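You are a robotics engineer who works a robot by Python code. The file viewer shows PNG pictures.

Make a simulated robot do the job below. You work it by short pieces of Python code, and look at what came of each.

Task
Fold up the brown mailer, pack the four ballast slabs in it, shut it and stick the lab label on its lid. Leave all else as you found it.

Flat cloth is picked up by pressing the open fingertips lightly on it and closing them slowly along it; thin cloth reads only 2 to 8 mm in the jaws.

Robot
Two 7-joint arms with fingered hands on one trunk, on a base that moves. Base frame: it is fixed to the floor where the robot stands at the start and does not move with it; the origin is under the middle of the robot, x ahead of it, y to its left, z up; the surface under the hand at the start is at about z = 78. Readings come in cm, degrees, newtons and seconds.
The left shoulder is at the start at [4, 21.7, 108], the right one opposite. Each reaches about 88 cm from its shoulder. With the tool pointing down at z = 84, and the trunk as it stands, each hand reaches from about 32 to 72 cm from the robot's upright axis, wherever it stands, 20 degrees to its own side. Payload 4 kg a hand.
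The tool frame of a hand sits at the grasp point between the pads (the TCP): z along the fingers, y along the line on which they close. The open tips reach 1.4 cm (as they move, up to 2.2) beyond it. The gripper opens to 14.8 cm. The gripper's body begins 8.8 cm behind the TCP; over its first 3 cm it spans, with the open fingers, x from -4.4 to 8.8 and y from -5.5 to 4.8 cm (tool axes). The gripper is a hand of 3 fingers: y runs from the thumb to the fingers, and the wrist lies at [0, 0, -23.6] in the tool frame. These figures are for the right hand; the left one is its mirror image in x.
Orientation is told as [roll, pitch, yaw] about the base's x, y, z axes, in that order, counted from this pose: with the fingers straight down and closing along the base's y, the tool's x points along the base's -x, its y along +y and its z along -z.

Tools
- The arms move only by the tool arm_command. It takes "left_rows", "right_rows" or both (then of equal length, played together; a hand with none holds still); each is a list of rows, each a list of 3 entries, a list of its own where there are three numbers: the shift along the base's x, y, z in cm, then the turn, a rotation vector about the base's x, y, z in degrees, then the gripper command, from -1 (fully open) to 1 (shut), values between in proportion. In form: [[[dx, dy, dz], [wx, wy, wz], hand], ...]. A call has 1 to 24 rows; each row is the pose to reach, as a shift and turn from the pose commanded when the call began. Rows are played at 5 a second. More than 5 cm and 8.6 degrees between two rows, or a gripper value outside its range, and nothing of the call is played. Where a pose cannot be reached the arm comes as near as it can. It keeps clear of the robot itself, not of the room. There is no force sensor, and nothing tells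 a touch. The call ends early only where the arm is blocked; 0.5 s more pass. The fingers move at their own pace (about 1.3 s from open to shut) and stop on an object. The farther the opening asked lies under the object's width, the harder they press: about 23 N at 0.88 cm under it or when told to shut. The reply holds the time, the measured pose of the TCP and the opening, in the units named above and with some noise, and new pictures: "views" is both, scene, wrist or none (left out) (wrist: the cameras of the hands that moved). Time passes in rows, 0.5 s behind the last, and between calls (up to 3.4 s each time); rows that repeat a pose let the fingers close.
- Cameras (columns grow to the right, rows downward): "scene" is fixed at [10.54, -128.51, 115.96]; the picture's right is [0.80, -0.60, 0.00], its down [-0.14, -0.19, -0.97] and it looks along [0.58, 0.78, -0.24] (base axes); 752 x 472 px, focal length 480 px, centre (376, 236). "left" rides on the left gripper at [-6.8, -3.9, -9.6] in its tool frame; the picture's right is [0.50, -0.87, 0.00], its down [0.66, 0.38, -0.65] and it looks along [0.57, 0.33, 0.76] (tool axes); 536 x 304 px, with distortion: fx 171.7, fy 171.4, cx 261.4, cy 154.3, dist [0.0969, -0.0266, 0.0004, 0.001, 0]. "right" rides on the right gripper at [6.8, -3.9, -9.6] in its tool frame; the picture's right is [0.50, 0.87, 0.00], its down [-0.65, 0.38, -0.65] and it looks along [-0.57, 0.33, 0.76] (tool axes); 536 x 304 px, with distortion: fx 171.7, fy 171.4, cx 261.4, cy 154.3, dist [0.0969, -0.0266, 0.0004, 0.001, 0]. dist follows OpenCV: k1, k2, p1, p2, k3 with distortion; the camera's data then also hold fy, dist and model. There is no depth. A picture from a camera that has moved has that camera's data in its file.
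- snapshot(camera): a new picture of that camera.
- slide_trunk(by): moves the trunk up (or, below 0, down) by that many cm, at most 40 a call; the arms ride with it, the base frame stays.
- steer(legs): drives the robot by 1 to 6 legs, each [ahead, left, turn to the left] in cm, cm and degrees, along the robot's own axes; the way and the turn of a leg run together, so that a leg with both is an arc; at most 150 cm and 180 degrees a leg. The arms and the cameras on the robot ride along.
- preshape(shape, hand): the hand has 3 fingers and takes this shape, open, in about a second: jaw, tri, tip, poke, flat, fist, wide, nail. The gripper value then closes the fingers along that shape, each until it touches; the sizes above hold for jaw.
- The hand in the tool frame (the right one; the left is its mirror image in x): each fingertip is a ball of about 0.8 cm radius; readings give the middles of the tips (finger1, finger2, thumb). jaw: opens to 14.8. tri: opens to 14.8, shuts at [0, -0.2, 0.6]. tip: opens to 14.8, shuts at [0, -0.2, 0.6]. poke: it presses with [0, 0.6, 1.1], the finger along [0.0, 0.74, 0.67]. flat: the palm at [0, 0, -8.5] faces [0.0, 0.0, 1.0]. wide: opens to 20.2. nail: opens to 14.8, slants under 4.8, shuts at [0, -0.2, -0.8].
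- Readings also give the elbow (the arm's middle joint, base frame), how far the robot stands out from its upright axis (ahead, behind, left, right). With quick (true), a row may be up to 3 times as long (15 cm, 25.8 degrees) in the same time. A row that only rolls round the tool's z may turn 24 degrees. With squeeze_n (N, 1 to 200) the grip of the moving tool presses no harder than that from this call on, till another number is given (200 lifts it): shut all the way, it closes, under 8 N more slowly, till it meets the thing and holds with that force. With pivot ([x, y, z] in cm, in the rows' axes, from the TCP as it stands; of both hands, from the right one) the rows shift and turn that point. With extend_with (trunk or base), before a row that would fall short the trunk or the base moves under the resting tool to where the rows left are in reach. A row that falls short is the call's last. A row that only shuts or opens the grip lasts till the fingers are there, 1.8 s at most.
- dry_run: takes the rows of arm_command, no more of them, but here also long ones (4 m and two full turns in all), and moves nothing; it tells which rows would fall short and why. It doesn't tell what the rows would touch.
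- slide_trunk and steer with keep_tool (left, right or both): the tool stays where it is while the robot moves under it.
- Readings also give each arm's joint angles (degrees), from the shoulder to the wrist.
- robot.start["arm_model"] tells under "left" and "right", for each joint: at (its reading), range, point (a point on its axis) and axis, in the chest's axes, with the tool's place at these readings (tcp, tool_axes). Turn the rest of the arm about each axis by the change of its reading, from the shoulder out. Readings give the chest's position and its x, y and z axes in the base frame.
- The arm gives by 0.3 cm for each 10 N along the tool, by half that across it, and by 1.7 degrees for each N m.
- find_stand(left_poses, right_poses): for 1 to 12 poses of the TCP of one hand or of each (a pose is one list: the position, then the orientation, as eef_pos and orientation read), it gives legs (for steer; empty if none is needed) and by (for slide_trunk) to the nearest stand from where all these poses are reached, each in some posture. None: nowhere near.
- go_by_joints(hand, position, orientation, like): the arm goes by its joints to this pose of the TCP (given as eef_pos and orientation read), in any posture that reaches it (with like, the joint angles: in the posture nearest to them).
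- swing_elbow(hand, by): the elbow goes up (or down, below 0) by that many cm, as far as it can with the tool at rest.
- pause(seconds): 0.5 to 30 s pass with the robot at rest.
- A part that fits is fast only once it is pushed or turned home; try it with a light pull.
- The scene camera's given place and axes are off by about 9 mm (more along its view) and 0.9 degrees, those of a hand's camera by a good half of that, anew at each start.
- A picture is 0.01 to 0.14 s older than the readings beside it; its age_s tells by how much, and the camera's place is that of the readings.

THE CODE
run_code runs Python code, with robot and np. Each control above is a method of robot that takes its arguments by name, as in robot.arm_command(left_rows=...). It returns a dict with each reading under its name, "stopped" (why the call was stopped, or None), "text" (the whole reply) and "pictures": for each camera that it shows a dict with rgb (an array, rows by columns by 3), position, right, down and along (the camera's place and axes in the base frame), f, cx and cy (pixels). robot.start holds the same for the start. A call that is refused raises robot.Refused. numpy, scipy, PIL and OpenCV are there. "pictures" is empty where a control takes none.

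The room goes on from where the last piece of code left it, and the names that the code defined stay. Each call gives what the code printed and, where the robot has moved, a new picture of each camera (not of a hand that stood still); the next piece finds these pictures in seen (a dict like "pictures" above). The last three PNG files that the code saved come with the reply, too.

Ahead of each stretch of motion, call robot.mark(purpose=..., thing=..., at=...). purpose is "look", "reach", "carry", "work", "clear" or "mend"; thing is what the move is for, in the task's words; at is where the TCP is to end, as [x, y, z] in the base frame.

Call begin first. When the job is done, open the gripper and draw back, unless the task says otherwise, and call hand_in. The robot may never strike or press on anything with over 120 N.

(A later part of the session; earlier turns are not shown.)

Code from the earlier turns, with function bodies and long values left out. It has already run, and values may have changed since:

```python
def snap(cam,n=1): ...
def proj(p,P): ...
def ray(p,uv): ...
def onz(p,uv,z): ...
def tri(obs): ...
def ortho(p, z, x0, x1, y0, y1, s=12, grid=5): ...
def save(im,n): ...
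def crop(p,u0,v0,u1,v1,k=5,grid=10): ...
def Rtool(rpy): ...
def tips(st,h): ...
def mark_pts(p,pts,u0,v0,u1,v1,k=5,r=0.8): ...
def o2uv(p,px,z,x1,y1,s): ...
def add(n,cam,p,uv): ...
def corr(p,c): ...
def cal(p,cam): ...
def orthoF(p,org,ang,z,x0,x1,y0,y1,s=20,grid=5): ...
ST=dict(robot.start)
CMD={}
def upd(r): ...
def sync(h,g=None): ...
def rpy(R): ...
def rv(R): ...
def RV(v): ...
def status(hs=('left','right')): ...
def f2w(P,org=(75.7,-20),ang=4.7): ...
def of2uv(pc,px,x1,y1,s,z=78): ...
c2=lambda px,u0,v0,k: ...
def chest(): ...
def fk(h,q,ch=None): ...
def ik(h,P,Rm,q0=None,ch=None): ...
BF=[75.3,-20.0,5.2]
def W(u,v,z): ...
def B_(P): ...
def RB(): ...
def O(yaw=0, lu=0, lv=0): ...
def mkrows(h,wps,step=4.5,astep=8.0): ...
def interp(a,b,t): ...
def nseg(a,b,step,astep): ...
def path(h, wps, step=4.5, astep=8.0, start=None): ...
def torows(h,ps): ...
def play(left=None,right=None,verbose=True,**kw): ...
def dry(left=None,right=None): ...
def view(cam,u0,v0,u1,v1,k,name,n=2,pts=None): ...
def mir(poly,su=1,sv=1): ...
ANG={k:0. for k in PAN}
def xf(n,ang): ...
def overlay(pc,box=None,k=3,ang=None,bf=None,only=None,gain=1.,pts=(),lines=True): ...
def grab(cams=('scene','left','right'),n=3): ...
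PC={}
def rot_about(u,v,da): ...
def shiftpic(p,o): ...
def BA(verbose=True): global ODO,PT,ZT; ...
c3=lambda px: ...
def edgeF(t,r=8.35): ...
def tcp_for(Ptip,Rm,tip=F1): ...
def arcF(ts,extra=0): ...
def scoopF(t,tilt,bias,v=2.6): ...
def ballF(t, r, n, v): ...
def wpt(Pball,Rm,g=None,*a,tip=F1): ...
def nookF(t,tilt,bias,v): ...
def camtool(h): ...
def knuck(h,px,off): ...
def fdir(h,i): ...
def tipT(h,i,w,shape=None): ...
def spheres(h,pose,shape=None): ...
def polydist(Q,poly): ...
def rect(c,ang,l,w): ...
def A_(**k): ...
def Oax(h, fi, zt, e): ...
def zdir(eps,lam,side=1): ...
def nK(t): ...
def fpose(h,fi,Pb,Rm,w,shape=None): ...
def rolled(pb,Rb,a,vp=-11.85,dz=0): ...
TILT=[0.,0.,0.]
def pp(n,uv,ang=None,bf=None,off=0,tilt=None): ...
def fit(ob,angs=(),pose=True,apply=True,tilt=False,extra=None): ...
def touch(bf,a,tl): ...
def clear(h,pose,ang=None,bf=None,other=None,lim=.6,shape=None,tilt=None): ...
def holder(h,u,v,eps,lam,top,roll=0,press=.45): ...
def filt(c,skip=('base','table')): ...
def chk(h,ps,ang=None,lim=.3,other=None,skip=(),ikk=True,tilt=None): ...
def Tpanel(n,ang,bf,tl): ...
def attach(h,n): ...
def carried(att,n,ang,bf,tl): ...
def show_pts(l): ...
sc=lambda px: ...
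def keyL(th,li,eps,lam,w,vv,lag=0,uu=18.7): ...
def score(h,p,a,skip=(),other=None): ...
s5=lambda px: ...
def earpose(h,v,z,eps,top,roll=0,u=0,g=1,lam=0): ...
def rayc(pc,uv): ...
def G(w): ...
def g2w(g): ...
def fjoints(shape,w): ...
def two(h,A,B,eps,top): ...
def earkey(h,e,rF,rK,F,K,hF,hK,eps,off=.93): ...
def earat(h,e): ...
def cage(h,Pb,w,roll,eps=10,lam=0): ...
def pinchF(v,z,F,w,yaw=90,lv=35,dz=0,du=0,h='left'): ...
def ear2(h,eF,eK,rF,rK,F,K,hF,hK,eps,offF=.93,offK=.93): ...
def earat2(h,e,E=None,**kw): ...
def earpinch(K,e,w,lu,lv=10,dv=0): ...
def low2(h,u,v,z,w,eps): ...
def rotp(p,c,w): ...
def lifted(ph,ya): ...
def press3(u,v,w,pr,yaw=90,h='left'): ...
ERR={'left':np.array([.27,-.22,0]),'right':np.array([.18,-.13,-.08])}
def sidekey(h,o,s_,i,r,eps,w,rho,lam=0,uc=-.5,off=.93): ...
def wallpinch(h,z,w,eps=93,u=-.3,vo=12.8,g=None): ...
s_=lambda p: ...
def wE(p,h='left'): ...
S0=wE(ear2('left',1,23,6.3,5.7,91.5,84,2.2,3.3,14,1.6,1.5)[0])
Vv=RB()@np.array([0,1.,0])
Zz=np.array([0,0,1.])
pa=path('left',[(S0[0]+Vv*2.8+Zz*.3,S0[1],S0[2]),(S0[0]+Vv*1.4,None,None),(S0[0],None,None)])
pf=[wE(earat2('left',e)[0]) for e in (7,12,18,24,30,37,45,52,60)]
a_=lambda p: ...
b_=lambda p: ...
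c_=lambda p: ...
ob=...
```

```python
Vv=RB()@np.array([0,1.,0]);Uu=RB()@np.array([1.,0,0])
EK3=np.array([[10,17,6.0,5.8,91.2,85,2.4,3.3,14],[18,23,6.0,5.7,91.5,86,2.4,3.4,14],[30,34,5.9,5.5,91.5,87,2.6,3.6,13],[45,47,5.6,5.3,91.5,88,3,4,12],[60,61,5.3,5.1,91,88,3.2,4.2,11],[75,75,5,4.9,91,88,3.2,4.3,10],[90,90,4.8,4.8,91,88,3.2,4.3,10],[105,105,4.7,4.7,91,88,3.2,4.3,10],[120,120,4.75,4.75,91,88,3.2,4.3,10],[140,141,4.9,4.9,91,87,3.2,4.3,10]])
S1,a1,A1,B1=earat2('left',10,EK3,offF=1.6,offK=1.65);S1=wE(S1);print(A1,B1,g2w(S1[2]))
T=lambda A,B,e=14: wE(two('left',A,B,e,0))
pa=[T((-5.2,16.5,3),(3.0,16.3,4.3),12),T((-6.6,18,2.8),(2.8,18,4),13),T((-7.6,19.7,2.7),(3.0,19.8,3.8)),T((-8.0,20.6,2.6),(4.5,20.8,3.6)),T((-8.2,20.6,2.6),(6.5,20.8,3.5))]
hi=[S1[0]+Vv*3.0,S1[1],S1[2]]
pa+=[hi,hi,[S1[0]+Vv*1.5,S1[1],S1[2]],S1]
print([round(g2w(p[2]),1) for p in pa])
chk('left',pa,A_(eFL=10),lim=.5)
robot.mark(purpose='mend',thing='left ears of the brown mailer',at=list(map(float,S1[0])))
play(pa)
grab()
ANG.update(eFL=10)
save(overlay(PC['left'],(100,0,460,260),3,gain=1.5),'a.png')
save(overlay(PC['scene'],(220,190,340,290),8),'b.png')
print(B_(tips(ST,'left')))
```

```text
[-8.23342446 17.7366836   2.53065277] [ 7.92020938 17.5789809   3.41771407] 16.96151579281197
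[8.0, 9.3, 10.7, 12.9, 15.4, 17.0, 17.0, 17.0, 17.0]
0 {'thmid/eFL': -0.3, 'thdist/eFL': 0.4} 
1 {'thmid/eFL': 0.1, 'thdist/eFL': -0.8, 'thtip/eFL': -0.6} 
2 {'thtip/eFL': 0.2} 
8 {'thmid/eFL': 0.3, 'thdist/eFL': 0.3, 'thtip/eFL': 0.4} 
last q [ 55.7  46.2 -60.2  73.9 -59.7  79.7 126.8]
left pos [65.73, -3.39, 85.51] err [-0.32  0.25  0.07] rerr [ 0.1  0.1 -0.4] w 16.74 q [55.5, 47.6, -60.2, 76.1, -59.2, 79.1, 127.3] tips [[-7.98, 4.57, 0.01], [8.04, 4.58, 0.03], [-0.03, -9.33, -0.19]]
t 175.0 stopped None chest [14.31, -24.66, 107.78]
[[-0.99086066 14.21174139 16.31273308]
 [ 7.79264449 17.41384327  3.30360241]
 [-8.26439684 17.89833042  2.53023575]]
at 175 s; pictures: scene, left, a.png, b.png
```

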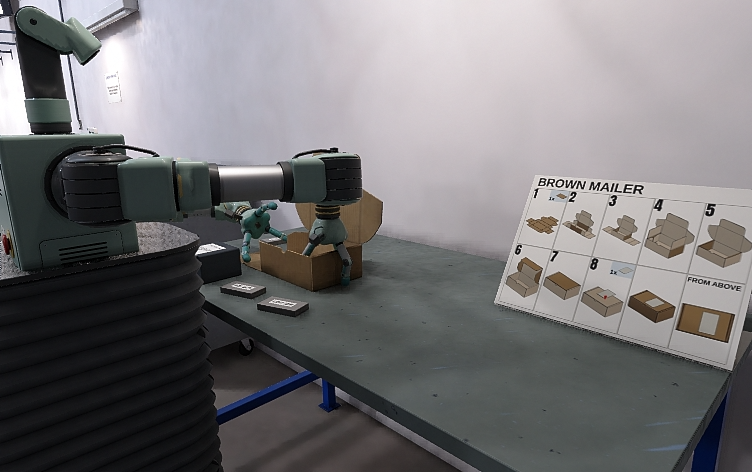

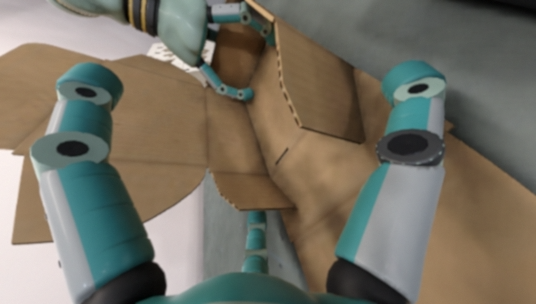

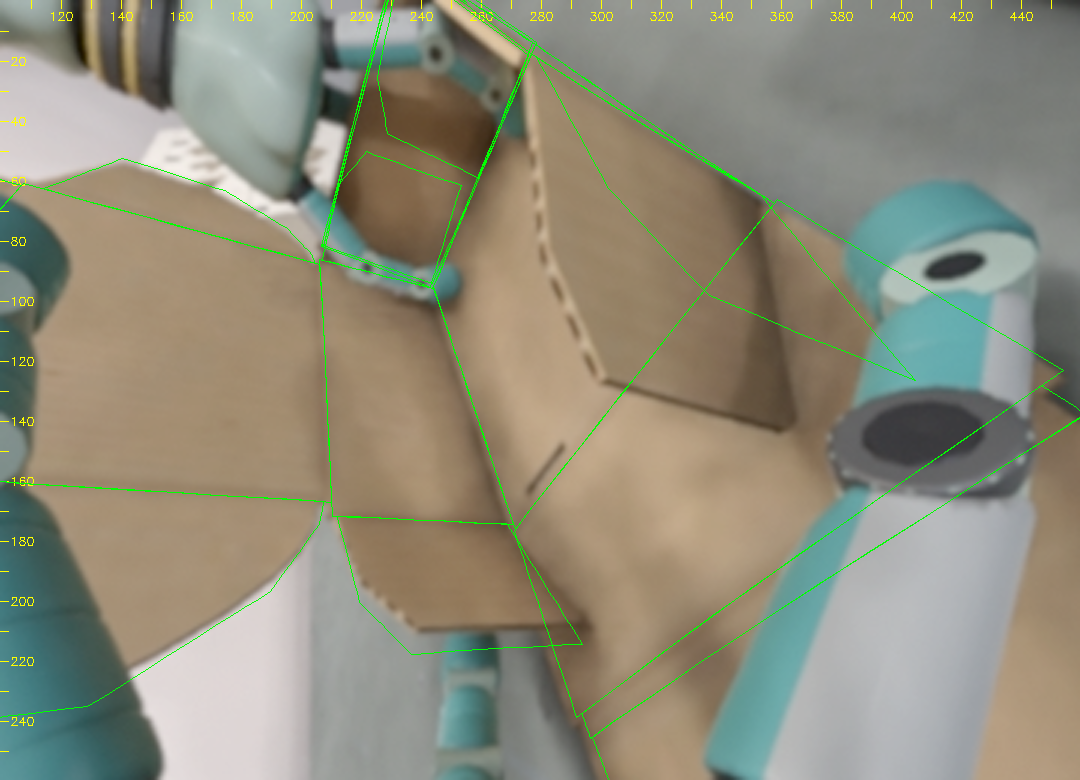

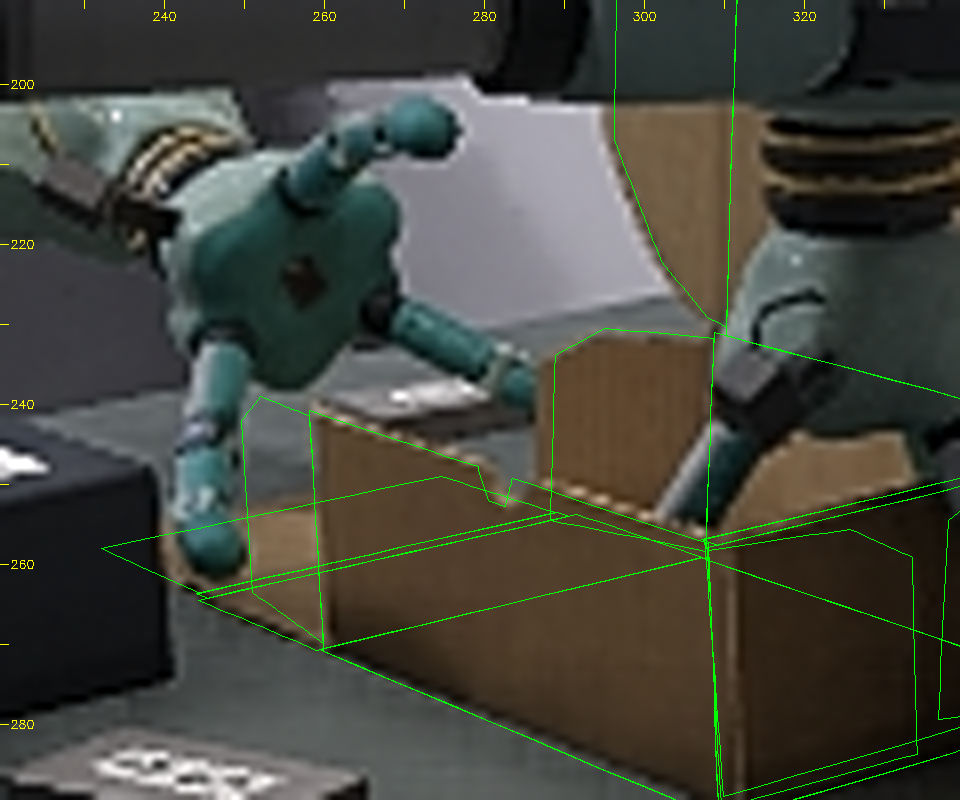

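```python
pf=[wE(earat2('left',e,EK3)[0]) for e in (12,18,24,30,37,45,52,60,70,80,92,105,118,130,140)]
print([round(g2w(p[2]),1) for p in pf])
# keep the opening still where it would change by less than 0.3 cm
for i in range(1,len(pf)):
    if abs(g2w(pf[i][2])-g2w(pf[i-1][2]))<.32: pf[i][2]=pf[i-1][2]
print([round(g2w(p[2]),1) for p in pf])
robot.mark(purpose='work',thing='left ears of the brown mailer',at=list(map(float,pf[-1][0])))
play(pf)
grab()
an=A_(eFL=140,eKL=140,K=87)
save(overlay(PC['left'],(100,0,460,260),3,gain=1.5,ang=an),'a.png')
save(overlay(PC['right'],(300,100,536,304),4,gain=1.8,ang=an),'b.png')
save(overlay(PC['scene'],(220,190,370,300),7,ang=an),'c.png')
print(B_(tips(ST,'left')))
```

```text
[15.1, 13.9, 12.6, 11.4, 10.2, 8.9, 8.0, 7.1, 6.3, 5.8, 5.5, 5.5, 5.9, 6.7, 7.8]
[15.1, 13.9, 12.6, 11.4, 10.2, 8.9, 8.0, 7.1, 6.3, 5.8, 5.5, 5.5, 5.9, 6.7, 7.8]
left pos [66.85, -11.03, 84.2] err [-0.22  0.39 -0.09] rerr [ 0.2 -0.  -0.1] w 7.77 q [51.0, 40.5, -57.3, 79.7, -59.1, 68.3, 126.7] tips [[-4.02, 2.22, 0.6], [4.1, 2.27, 0.61], [-0.03, -4.74, 0.64]]
t 178.6 stopped None chest [14.4, -24.72, 107.51]
[[-0.99185092  7.34200057 10.43554508]
 [ 4.22981877  8.51122162  4.32783784]
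 [-3.80035542  8.55680152  3.01935596]]
at 179 s; pictures: scene, left, a.png, b.png, c.png
```

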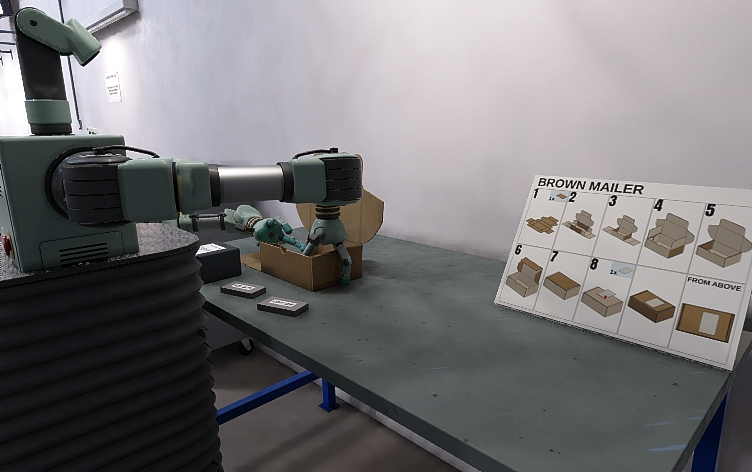

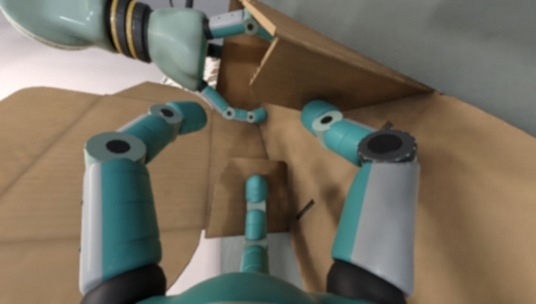

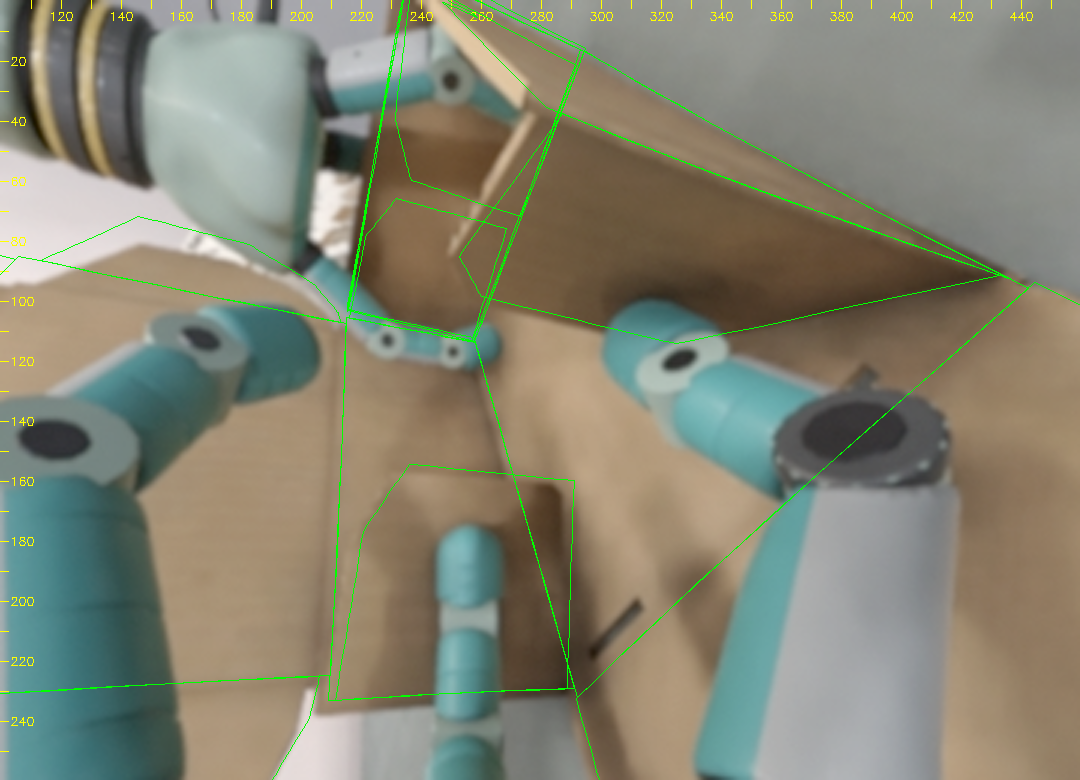

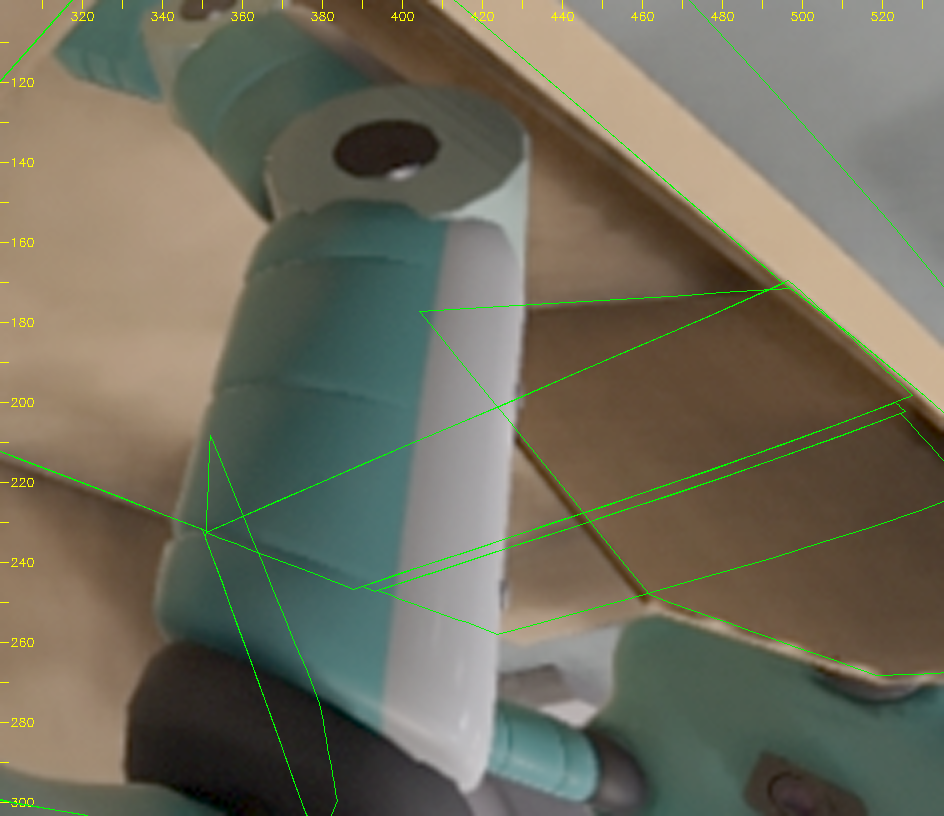

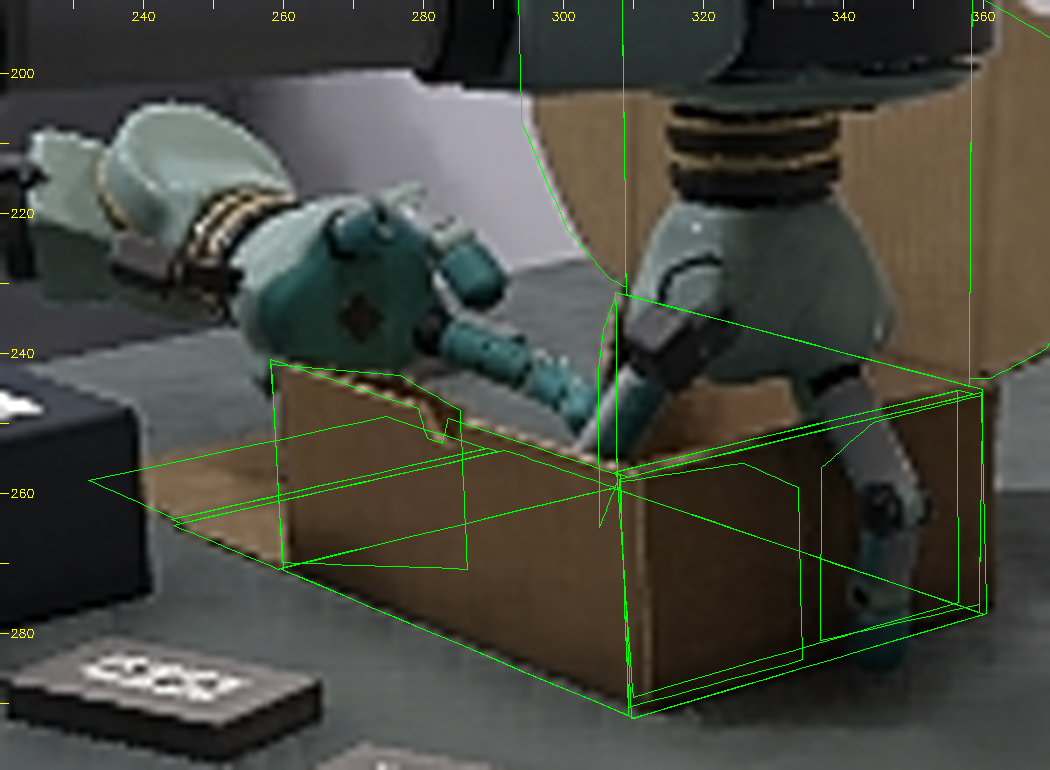

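```python
pr=[wE(earat2('left',e,EK3)[0]) for e in (125,108,92)]
pr[2][2]=pr[1][2]
pr+=[wE(low2('left',0,15.5,4.2,5.5,12)),wE(low2('left',-.2,19,4.5,5.5,15))]
pr[3][2]=pr[4][2]=pr[1][2]
robot.mark(purpose='clear',thing='left ears of the brown mailer',at=list(map(float,pr[-1][0])))
play(pr)
grab()
an=A_(eFL=90,eKL=90,K=85)
save(overlay(PC['left'],(180,0,400,220),5,gain=1.5,ang=an),'a.png')
save(overlay(PC['right'],(300,100,536,304),4,gain=1.8,ang=an),'b.png')
save(overlay(PC['scene'],(220,190,370,300),7,ang=an),'c.png')
```

```text
Traceback (most recent call last):
  File "code127", line 6, in <module>
    play(pr)
    ~~~~^^^^
  File "code11", line 39, in play
    r=upd(robot.arm_command(**{h+'_rows':torows(h,P[h][i:i+sz]) for h in P},**kw))
          ~~~~~~~~~~~~~~~~~^^^^^^^^^^^^^^^^^^^^^^^^^^^^^^^^^^^^^^^^^^^^^^^^^^^^^^
Refused: row 4 steps farther than a row can; nothing moved
at 179 s; pictures: scene
```

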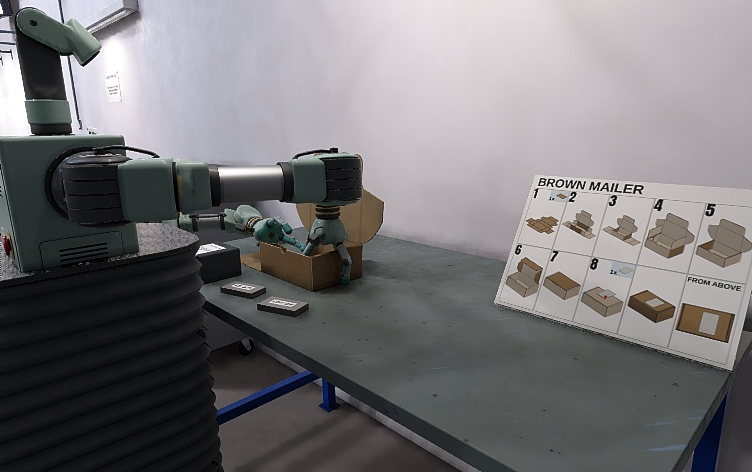

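```python
pr=path('left',pr[:3]+[pr[4]])
print(len(pr))
play(pr)
grab()
an=A_(eFL=90,eKL=90,K=85)
save(overlay(PC['left'],(180,0,400,220),5,gain=1.5,ang=an),'a.png')
save(overlay(PC['right'],(300,100,536,304),4,gain=1.8,ang=an),'b.png')
save(overlay(PC['scene'],(220,190,370,300),7,ang=an),'c.png')
```

```text
5
left pos [65.91, -0.62, 84.24] err [-0.07  0.29 -0.11] rerr [-0.3  0.1 -0.1] w 5.52 q [55.9, 48.1, -60.8, 70.4, -60.1, 85.0, 124.8] tips [[-3.05, 1.69, 0.64], [2.98, 1.66, 0.6], [-0.03, -3.5, 0.51]]
t 180.2 stopped None chest [14.41, -24.77, 107.51]
at 180 s; pictures: scene, left, a.png, b.png, c.png
```

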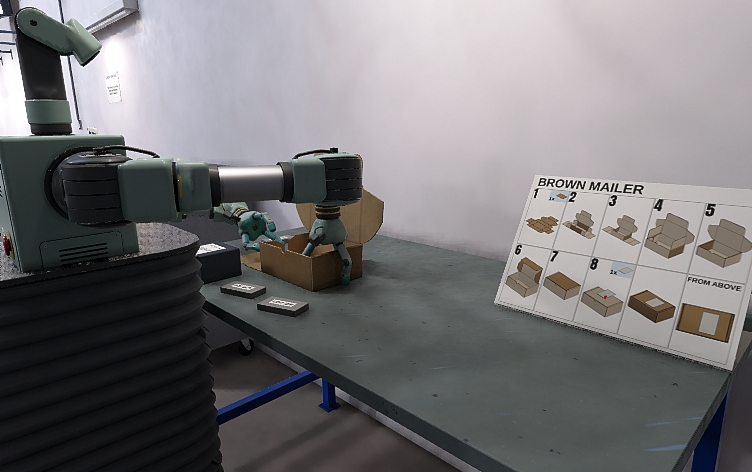

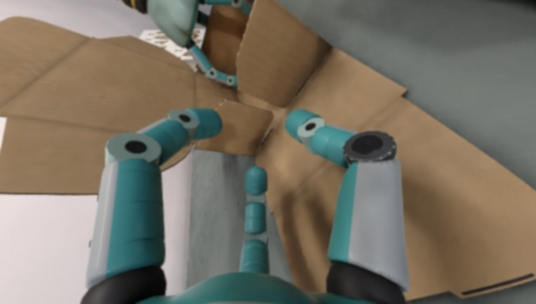

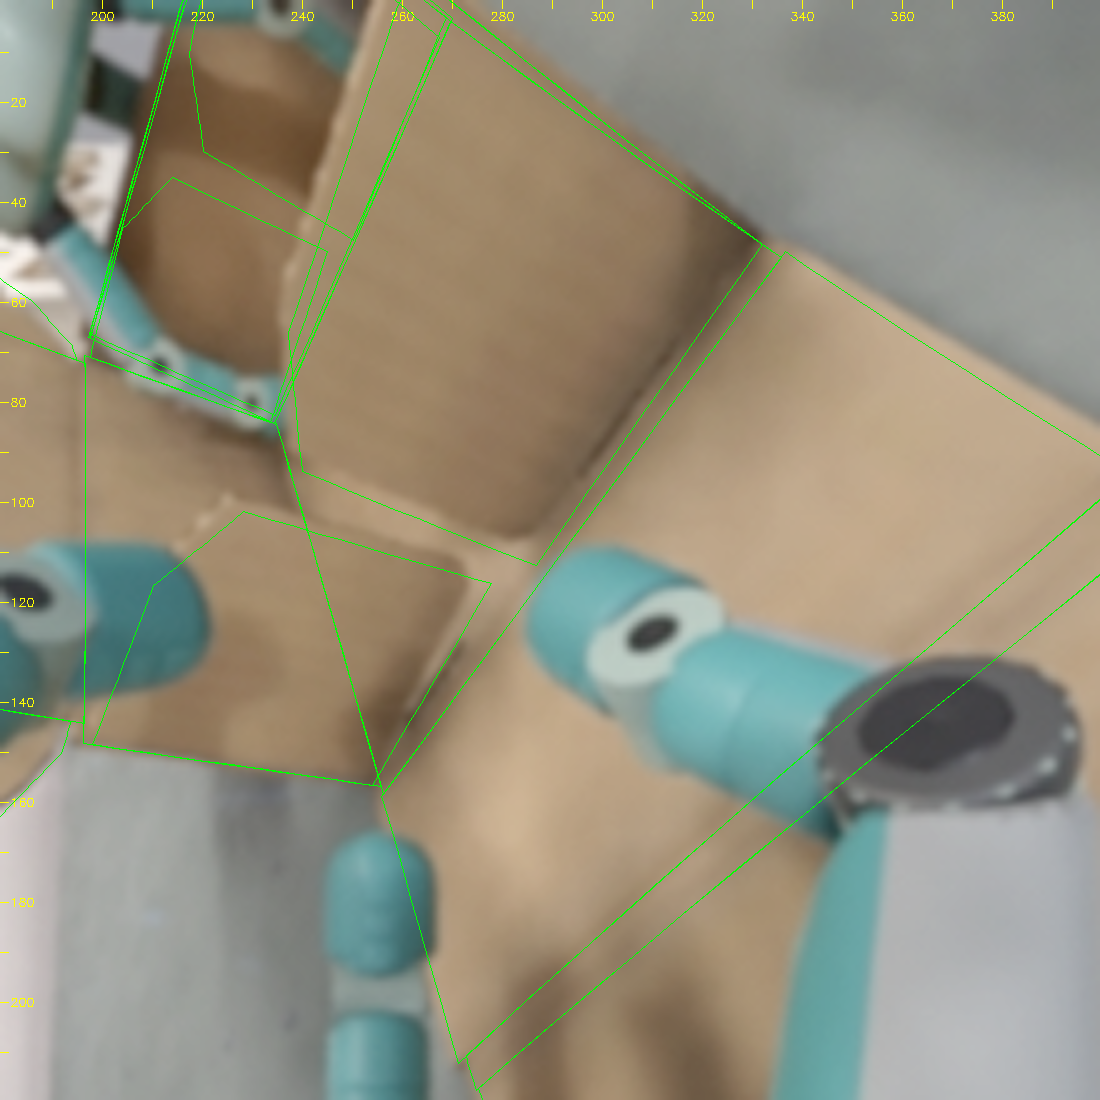

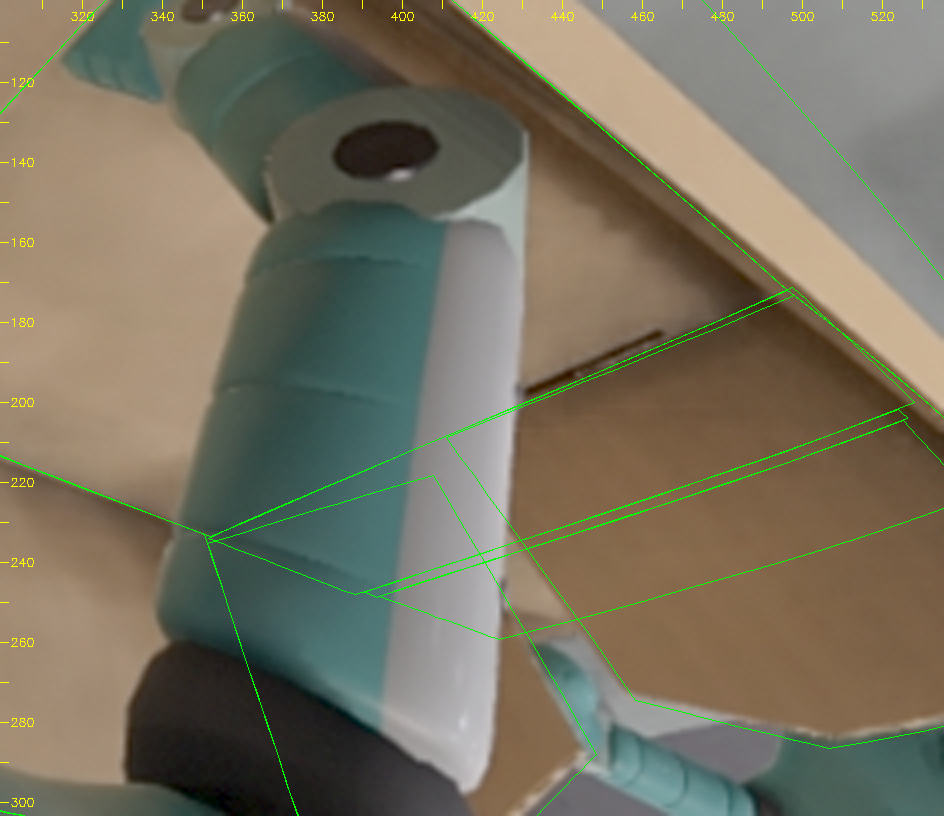

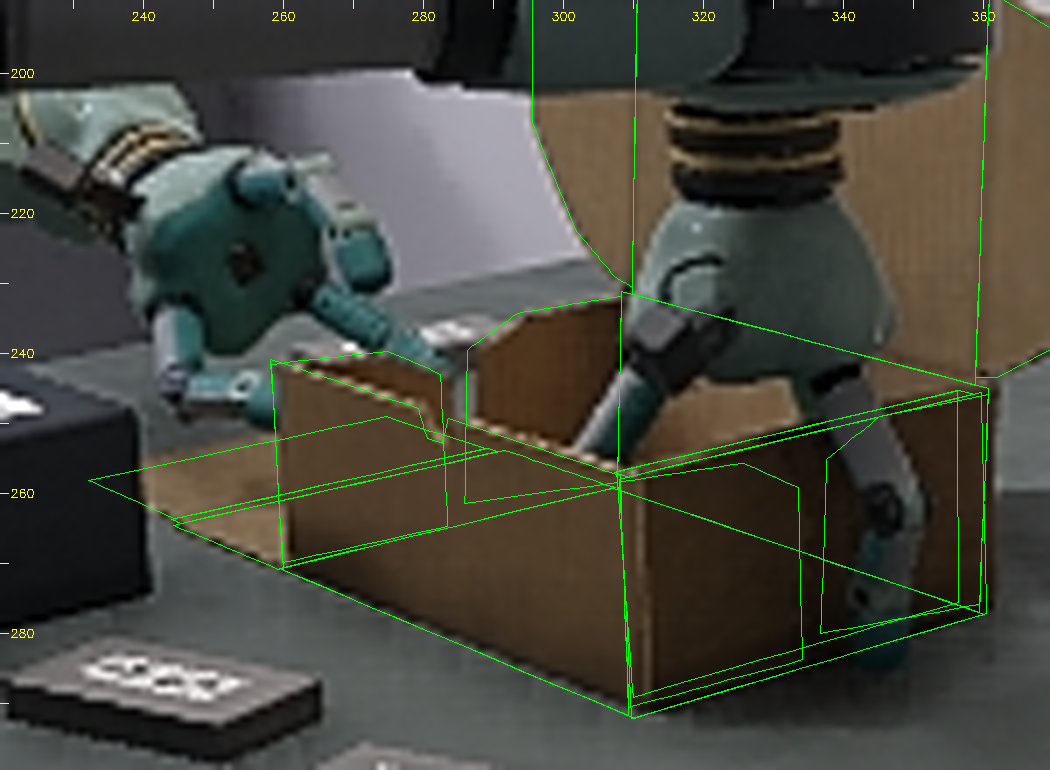

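```python
ANG.update(eFL=91,eKL=90,K=84.5,lid=.5)
Pp=[W(0,-11.3,5.8)+ERR['right'],O(0),1]
c0=CMD['right']
pR=[[W(.1,-9.9,2.9)+ERR['right'],O(0),c0[2]],[W(0,-10.7,4.5)+ERR['right'],O(0),G(8)],[Pp[0],Pp[1],G(6)],[Pp[0],Pp[1],G(3.5)],Pp,Pp,Pp,Pp]
pR=path('right',pR)
Lpre=wE(low2('left',-.3,33.3,1.35,7.5,27))
pL=path('left',[wE(low2('left',-.3,29,3.8,6.5,24)),wE(low2('left',-.3,32.5,2.5,7.5,27)),Lpre])
print(len(pL),len(pR))
chk('left',pL,lim=.5);chk('right',pR[:4],lim=.2)
def tipR(th,dz=-.08):
    p=rotp(Pp,W(0,-11.95,0)+ERR['right'],Uu*th);p[0]=p[0]+Zz*dz;return p
pR+=[tipR(2.2),tipR(4.4),tipR(6.3)]
dry(pL,pR)
robot.mark(purpose='work',thing='left flap of the brown mailer (tip the box to get under it)',at=list(map(float,Lpre[0])))
play(pL,pR)
grab()
TILT[:]=[6.3,0,11.95*np.sin(np.radians(6.3))]
save(overlay(PC['left'],(0,0,536,304),2,gain=1.5),'a.png')
save(overlay(PC['scene'],(200,130,470,340),4),'b.png')
```

```text
5 8
4 {'f2tip/table': 0.4, 'thtip/table': 0.4} 
last q [ 64.8  51.4 -70.2  49.8 -72.9 106.9 105.5]
3 {'f1dist/iR': 0.2, 'f1tip/iR': -0.1, 'f2dist/iR': 0.2, 'f2tip/iR': -0.1} 
last q [  93.7   25.7  -96.6   86.6 -118.3  102.7  118.4]
every row is in reach
left fingertips at the last pose, as now bent (base frame): [[64.3, 10.8, 84.5], [67.1, 13.5, 79.7], [61.1, 13.0, 79.9]]
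right fingertips at the last pose, as now bent (base frame): [[64.4, -29.4, 83.6], [73.5, -28.4, 83.6], [69.8, -36.8, 82.8]]
left pos [63.98, 13.04, 81.47] err [-0.44  0.36 -0.16] rerr [-0.4  0.1 -0. ] w 7.5 q [63.9, 53.0, -69.6, 51.8, -72.1, 106.4, 105.7] tips [[-3.95, 2.29, 0.58], [3.89, 2.37, 0.66], [0.07, -4.5, 0.5]]
right pos [69.24, -31.61, 83.74] err [-0.11  0.16 -0.02] rerr [-0.4 -0.2 -0.1] w 1.03 q [91.5, 30.4, -92.6, 90.2, -116.5, 99.4, 119.1] tips [[0.58, 0.56, 0.33], [-0.35, 0.47, 0.53], [0.04, -1.47, 0.54]]
t 183.9 stopped None chest [14.52, -24.68, 107.6]
at 184 s; pictures: scene, right, left, a.png, b.png
```

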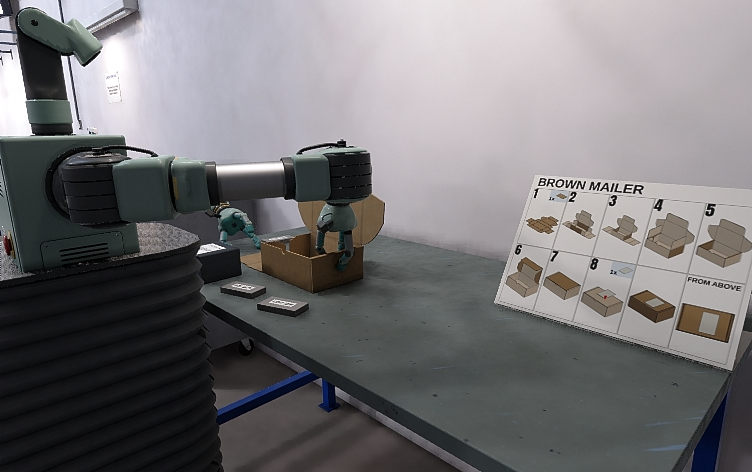

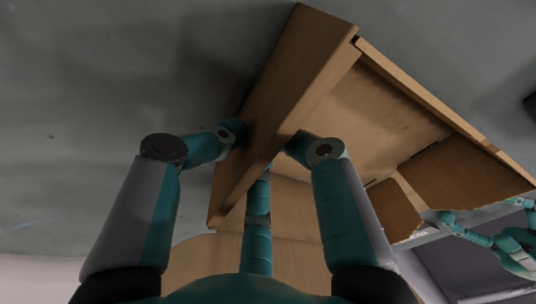

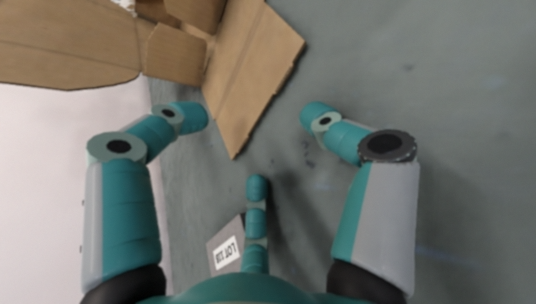

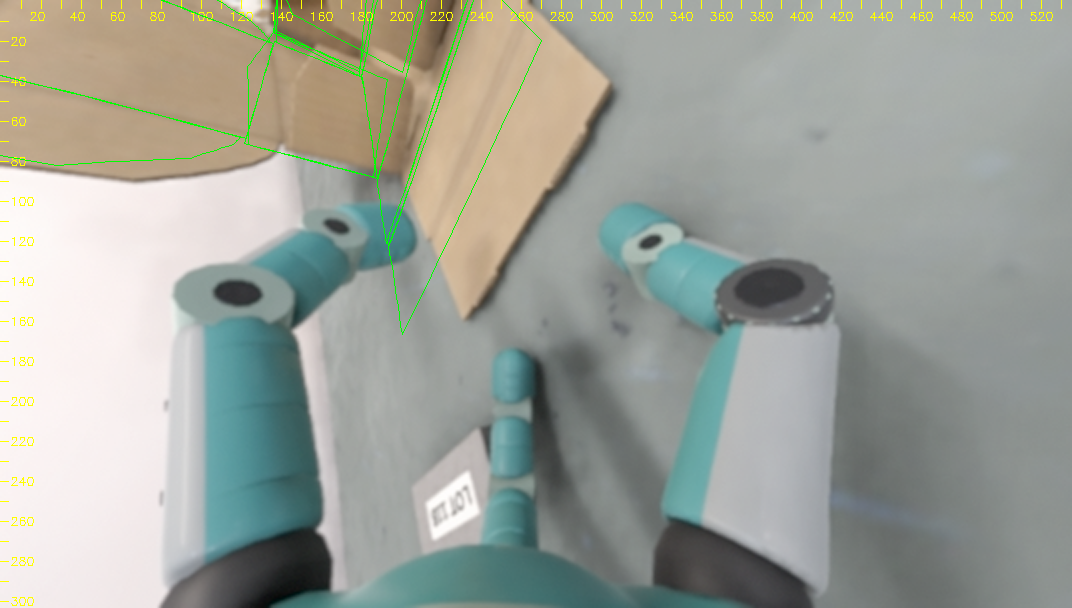

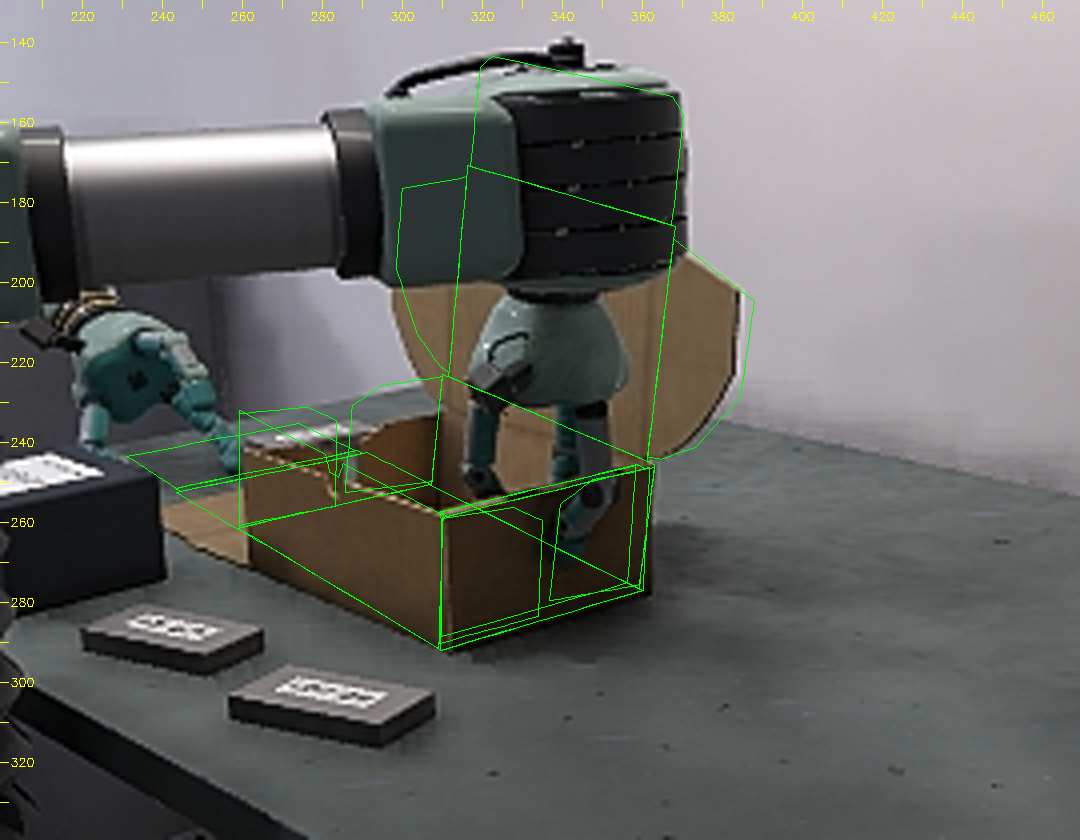

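```python
TILT[:]=[0,0,0]
tp=tips(ST,'right');pc_=(tp[2]+(tp[0]+tp[1])/2)/2;print(B_(pc_))
c0=[x.copy() if hasattr(x,'copy') else x for x in CMD['right']]
def lean(a,dv,dz):
    p=rotp(c0,pc_,Uu*a);p[0]=p[0]+Vv*dv+Zz*dz;return p
pR=[lean(0,0,-.4),lean(3.5,-.2,-.42),lean(7,-.42,-.42),lean(10,-.65,-.42)]
robot.mark(purpose='mend',thing='left flap of the brown mailer (tip the box to get under it)',at=list(map(float,pR[-1][0])))
play(None,pR)
grab()
c=f2w([0,-.55,0],BF[:2],BF[2]);BF[:2]=[c[0],c[1]]
TILT[:]=[6.3,0,11.95*np.sin(np.radians(6.3))]
save(overlay(PC['left'],(0,0,536,304),2,gain=1.5),'a.png')
save(overlay(PC['scene'],(200,130,470,340),4),'b.png')
```

```text
[ -0.04480683 -12.40913762   5.10821841]
right pos [69.29, -32.23, 83.86] err [-0.14  0.28  0.49] rerr [-0.3 -0.1 -0.1] w 1.07 q [86.8, 36.0, -86.7, 91.1, -111.5, 93.5, 116.0] tips [[0.58, 0.56, 0.33], [-0.4, 0.61, 0.46], [-0.02, -1.27, 0.33]]
t 185.2 stopped None chest [14.47, -24.7, 107.6]
at 185 s; pictures: scene, right, a.png, b.png
```

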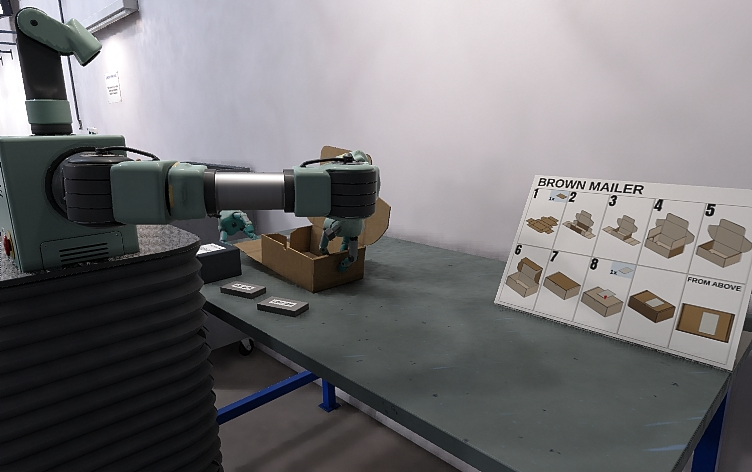

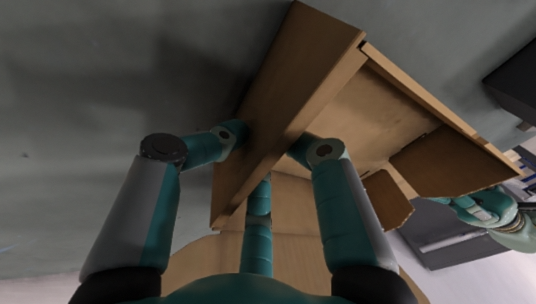

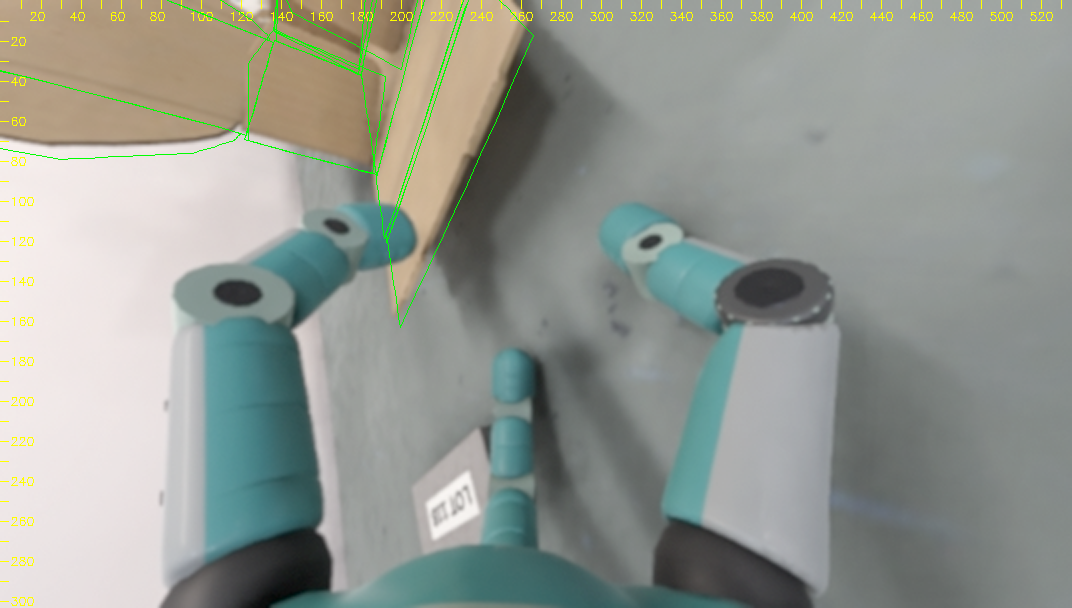

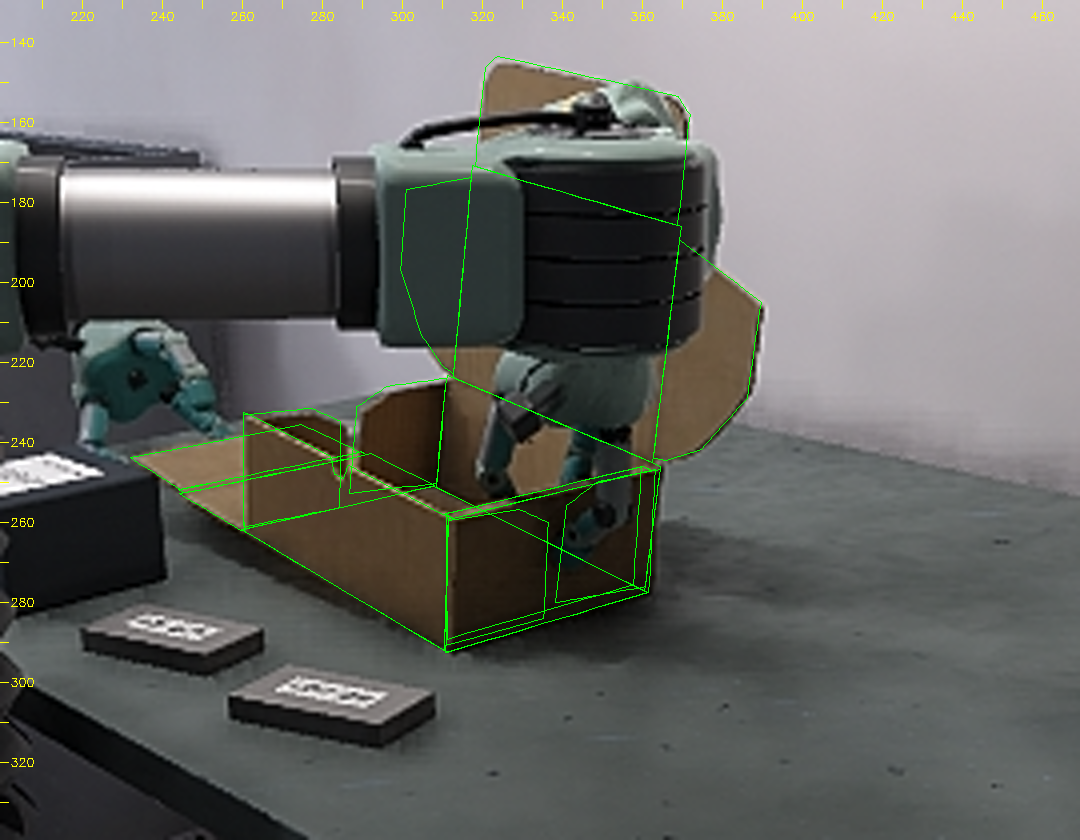

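```python
save(overlay(PC['left'],(110,0,300,170),6,gain=1.5,lines=False),'a.png')
save(overlay(PC['scene'],(220,135,400,300),6,gain=1.3,lines=False),'b.png')
save(overlay(PC['right'],(180,0,536,304),3,gain=1.6),'c.png')
```

```text
at 185 s; pictures: a.png, b.png, c.png
```

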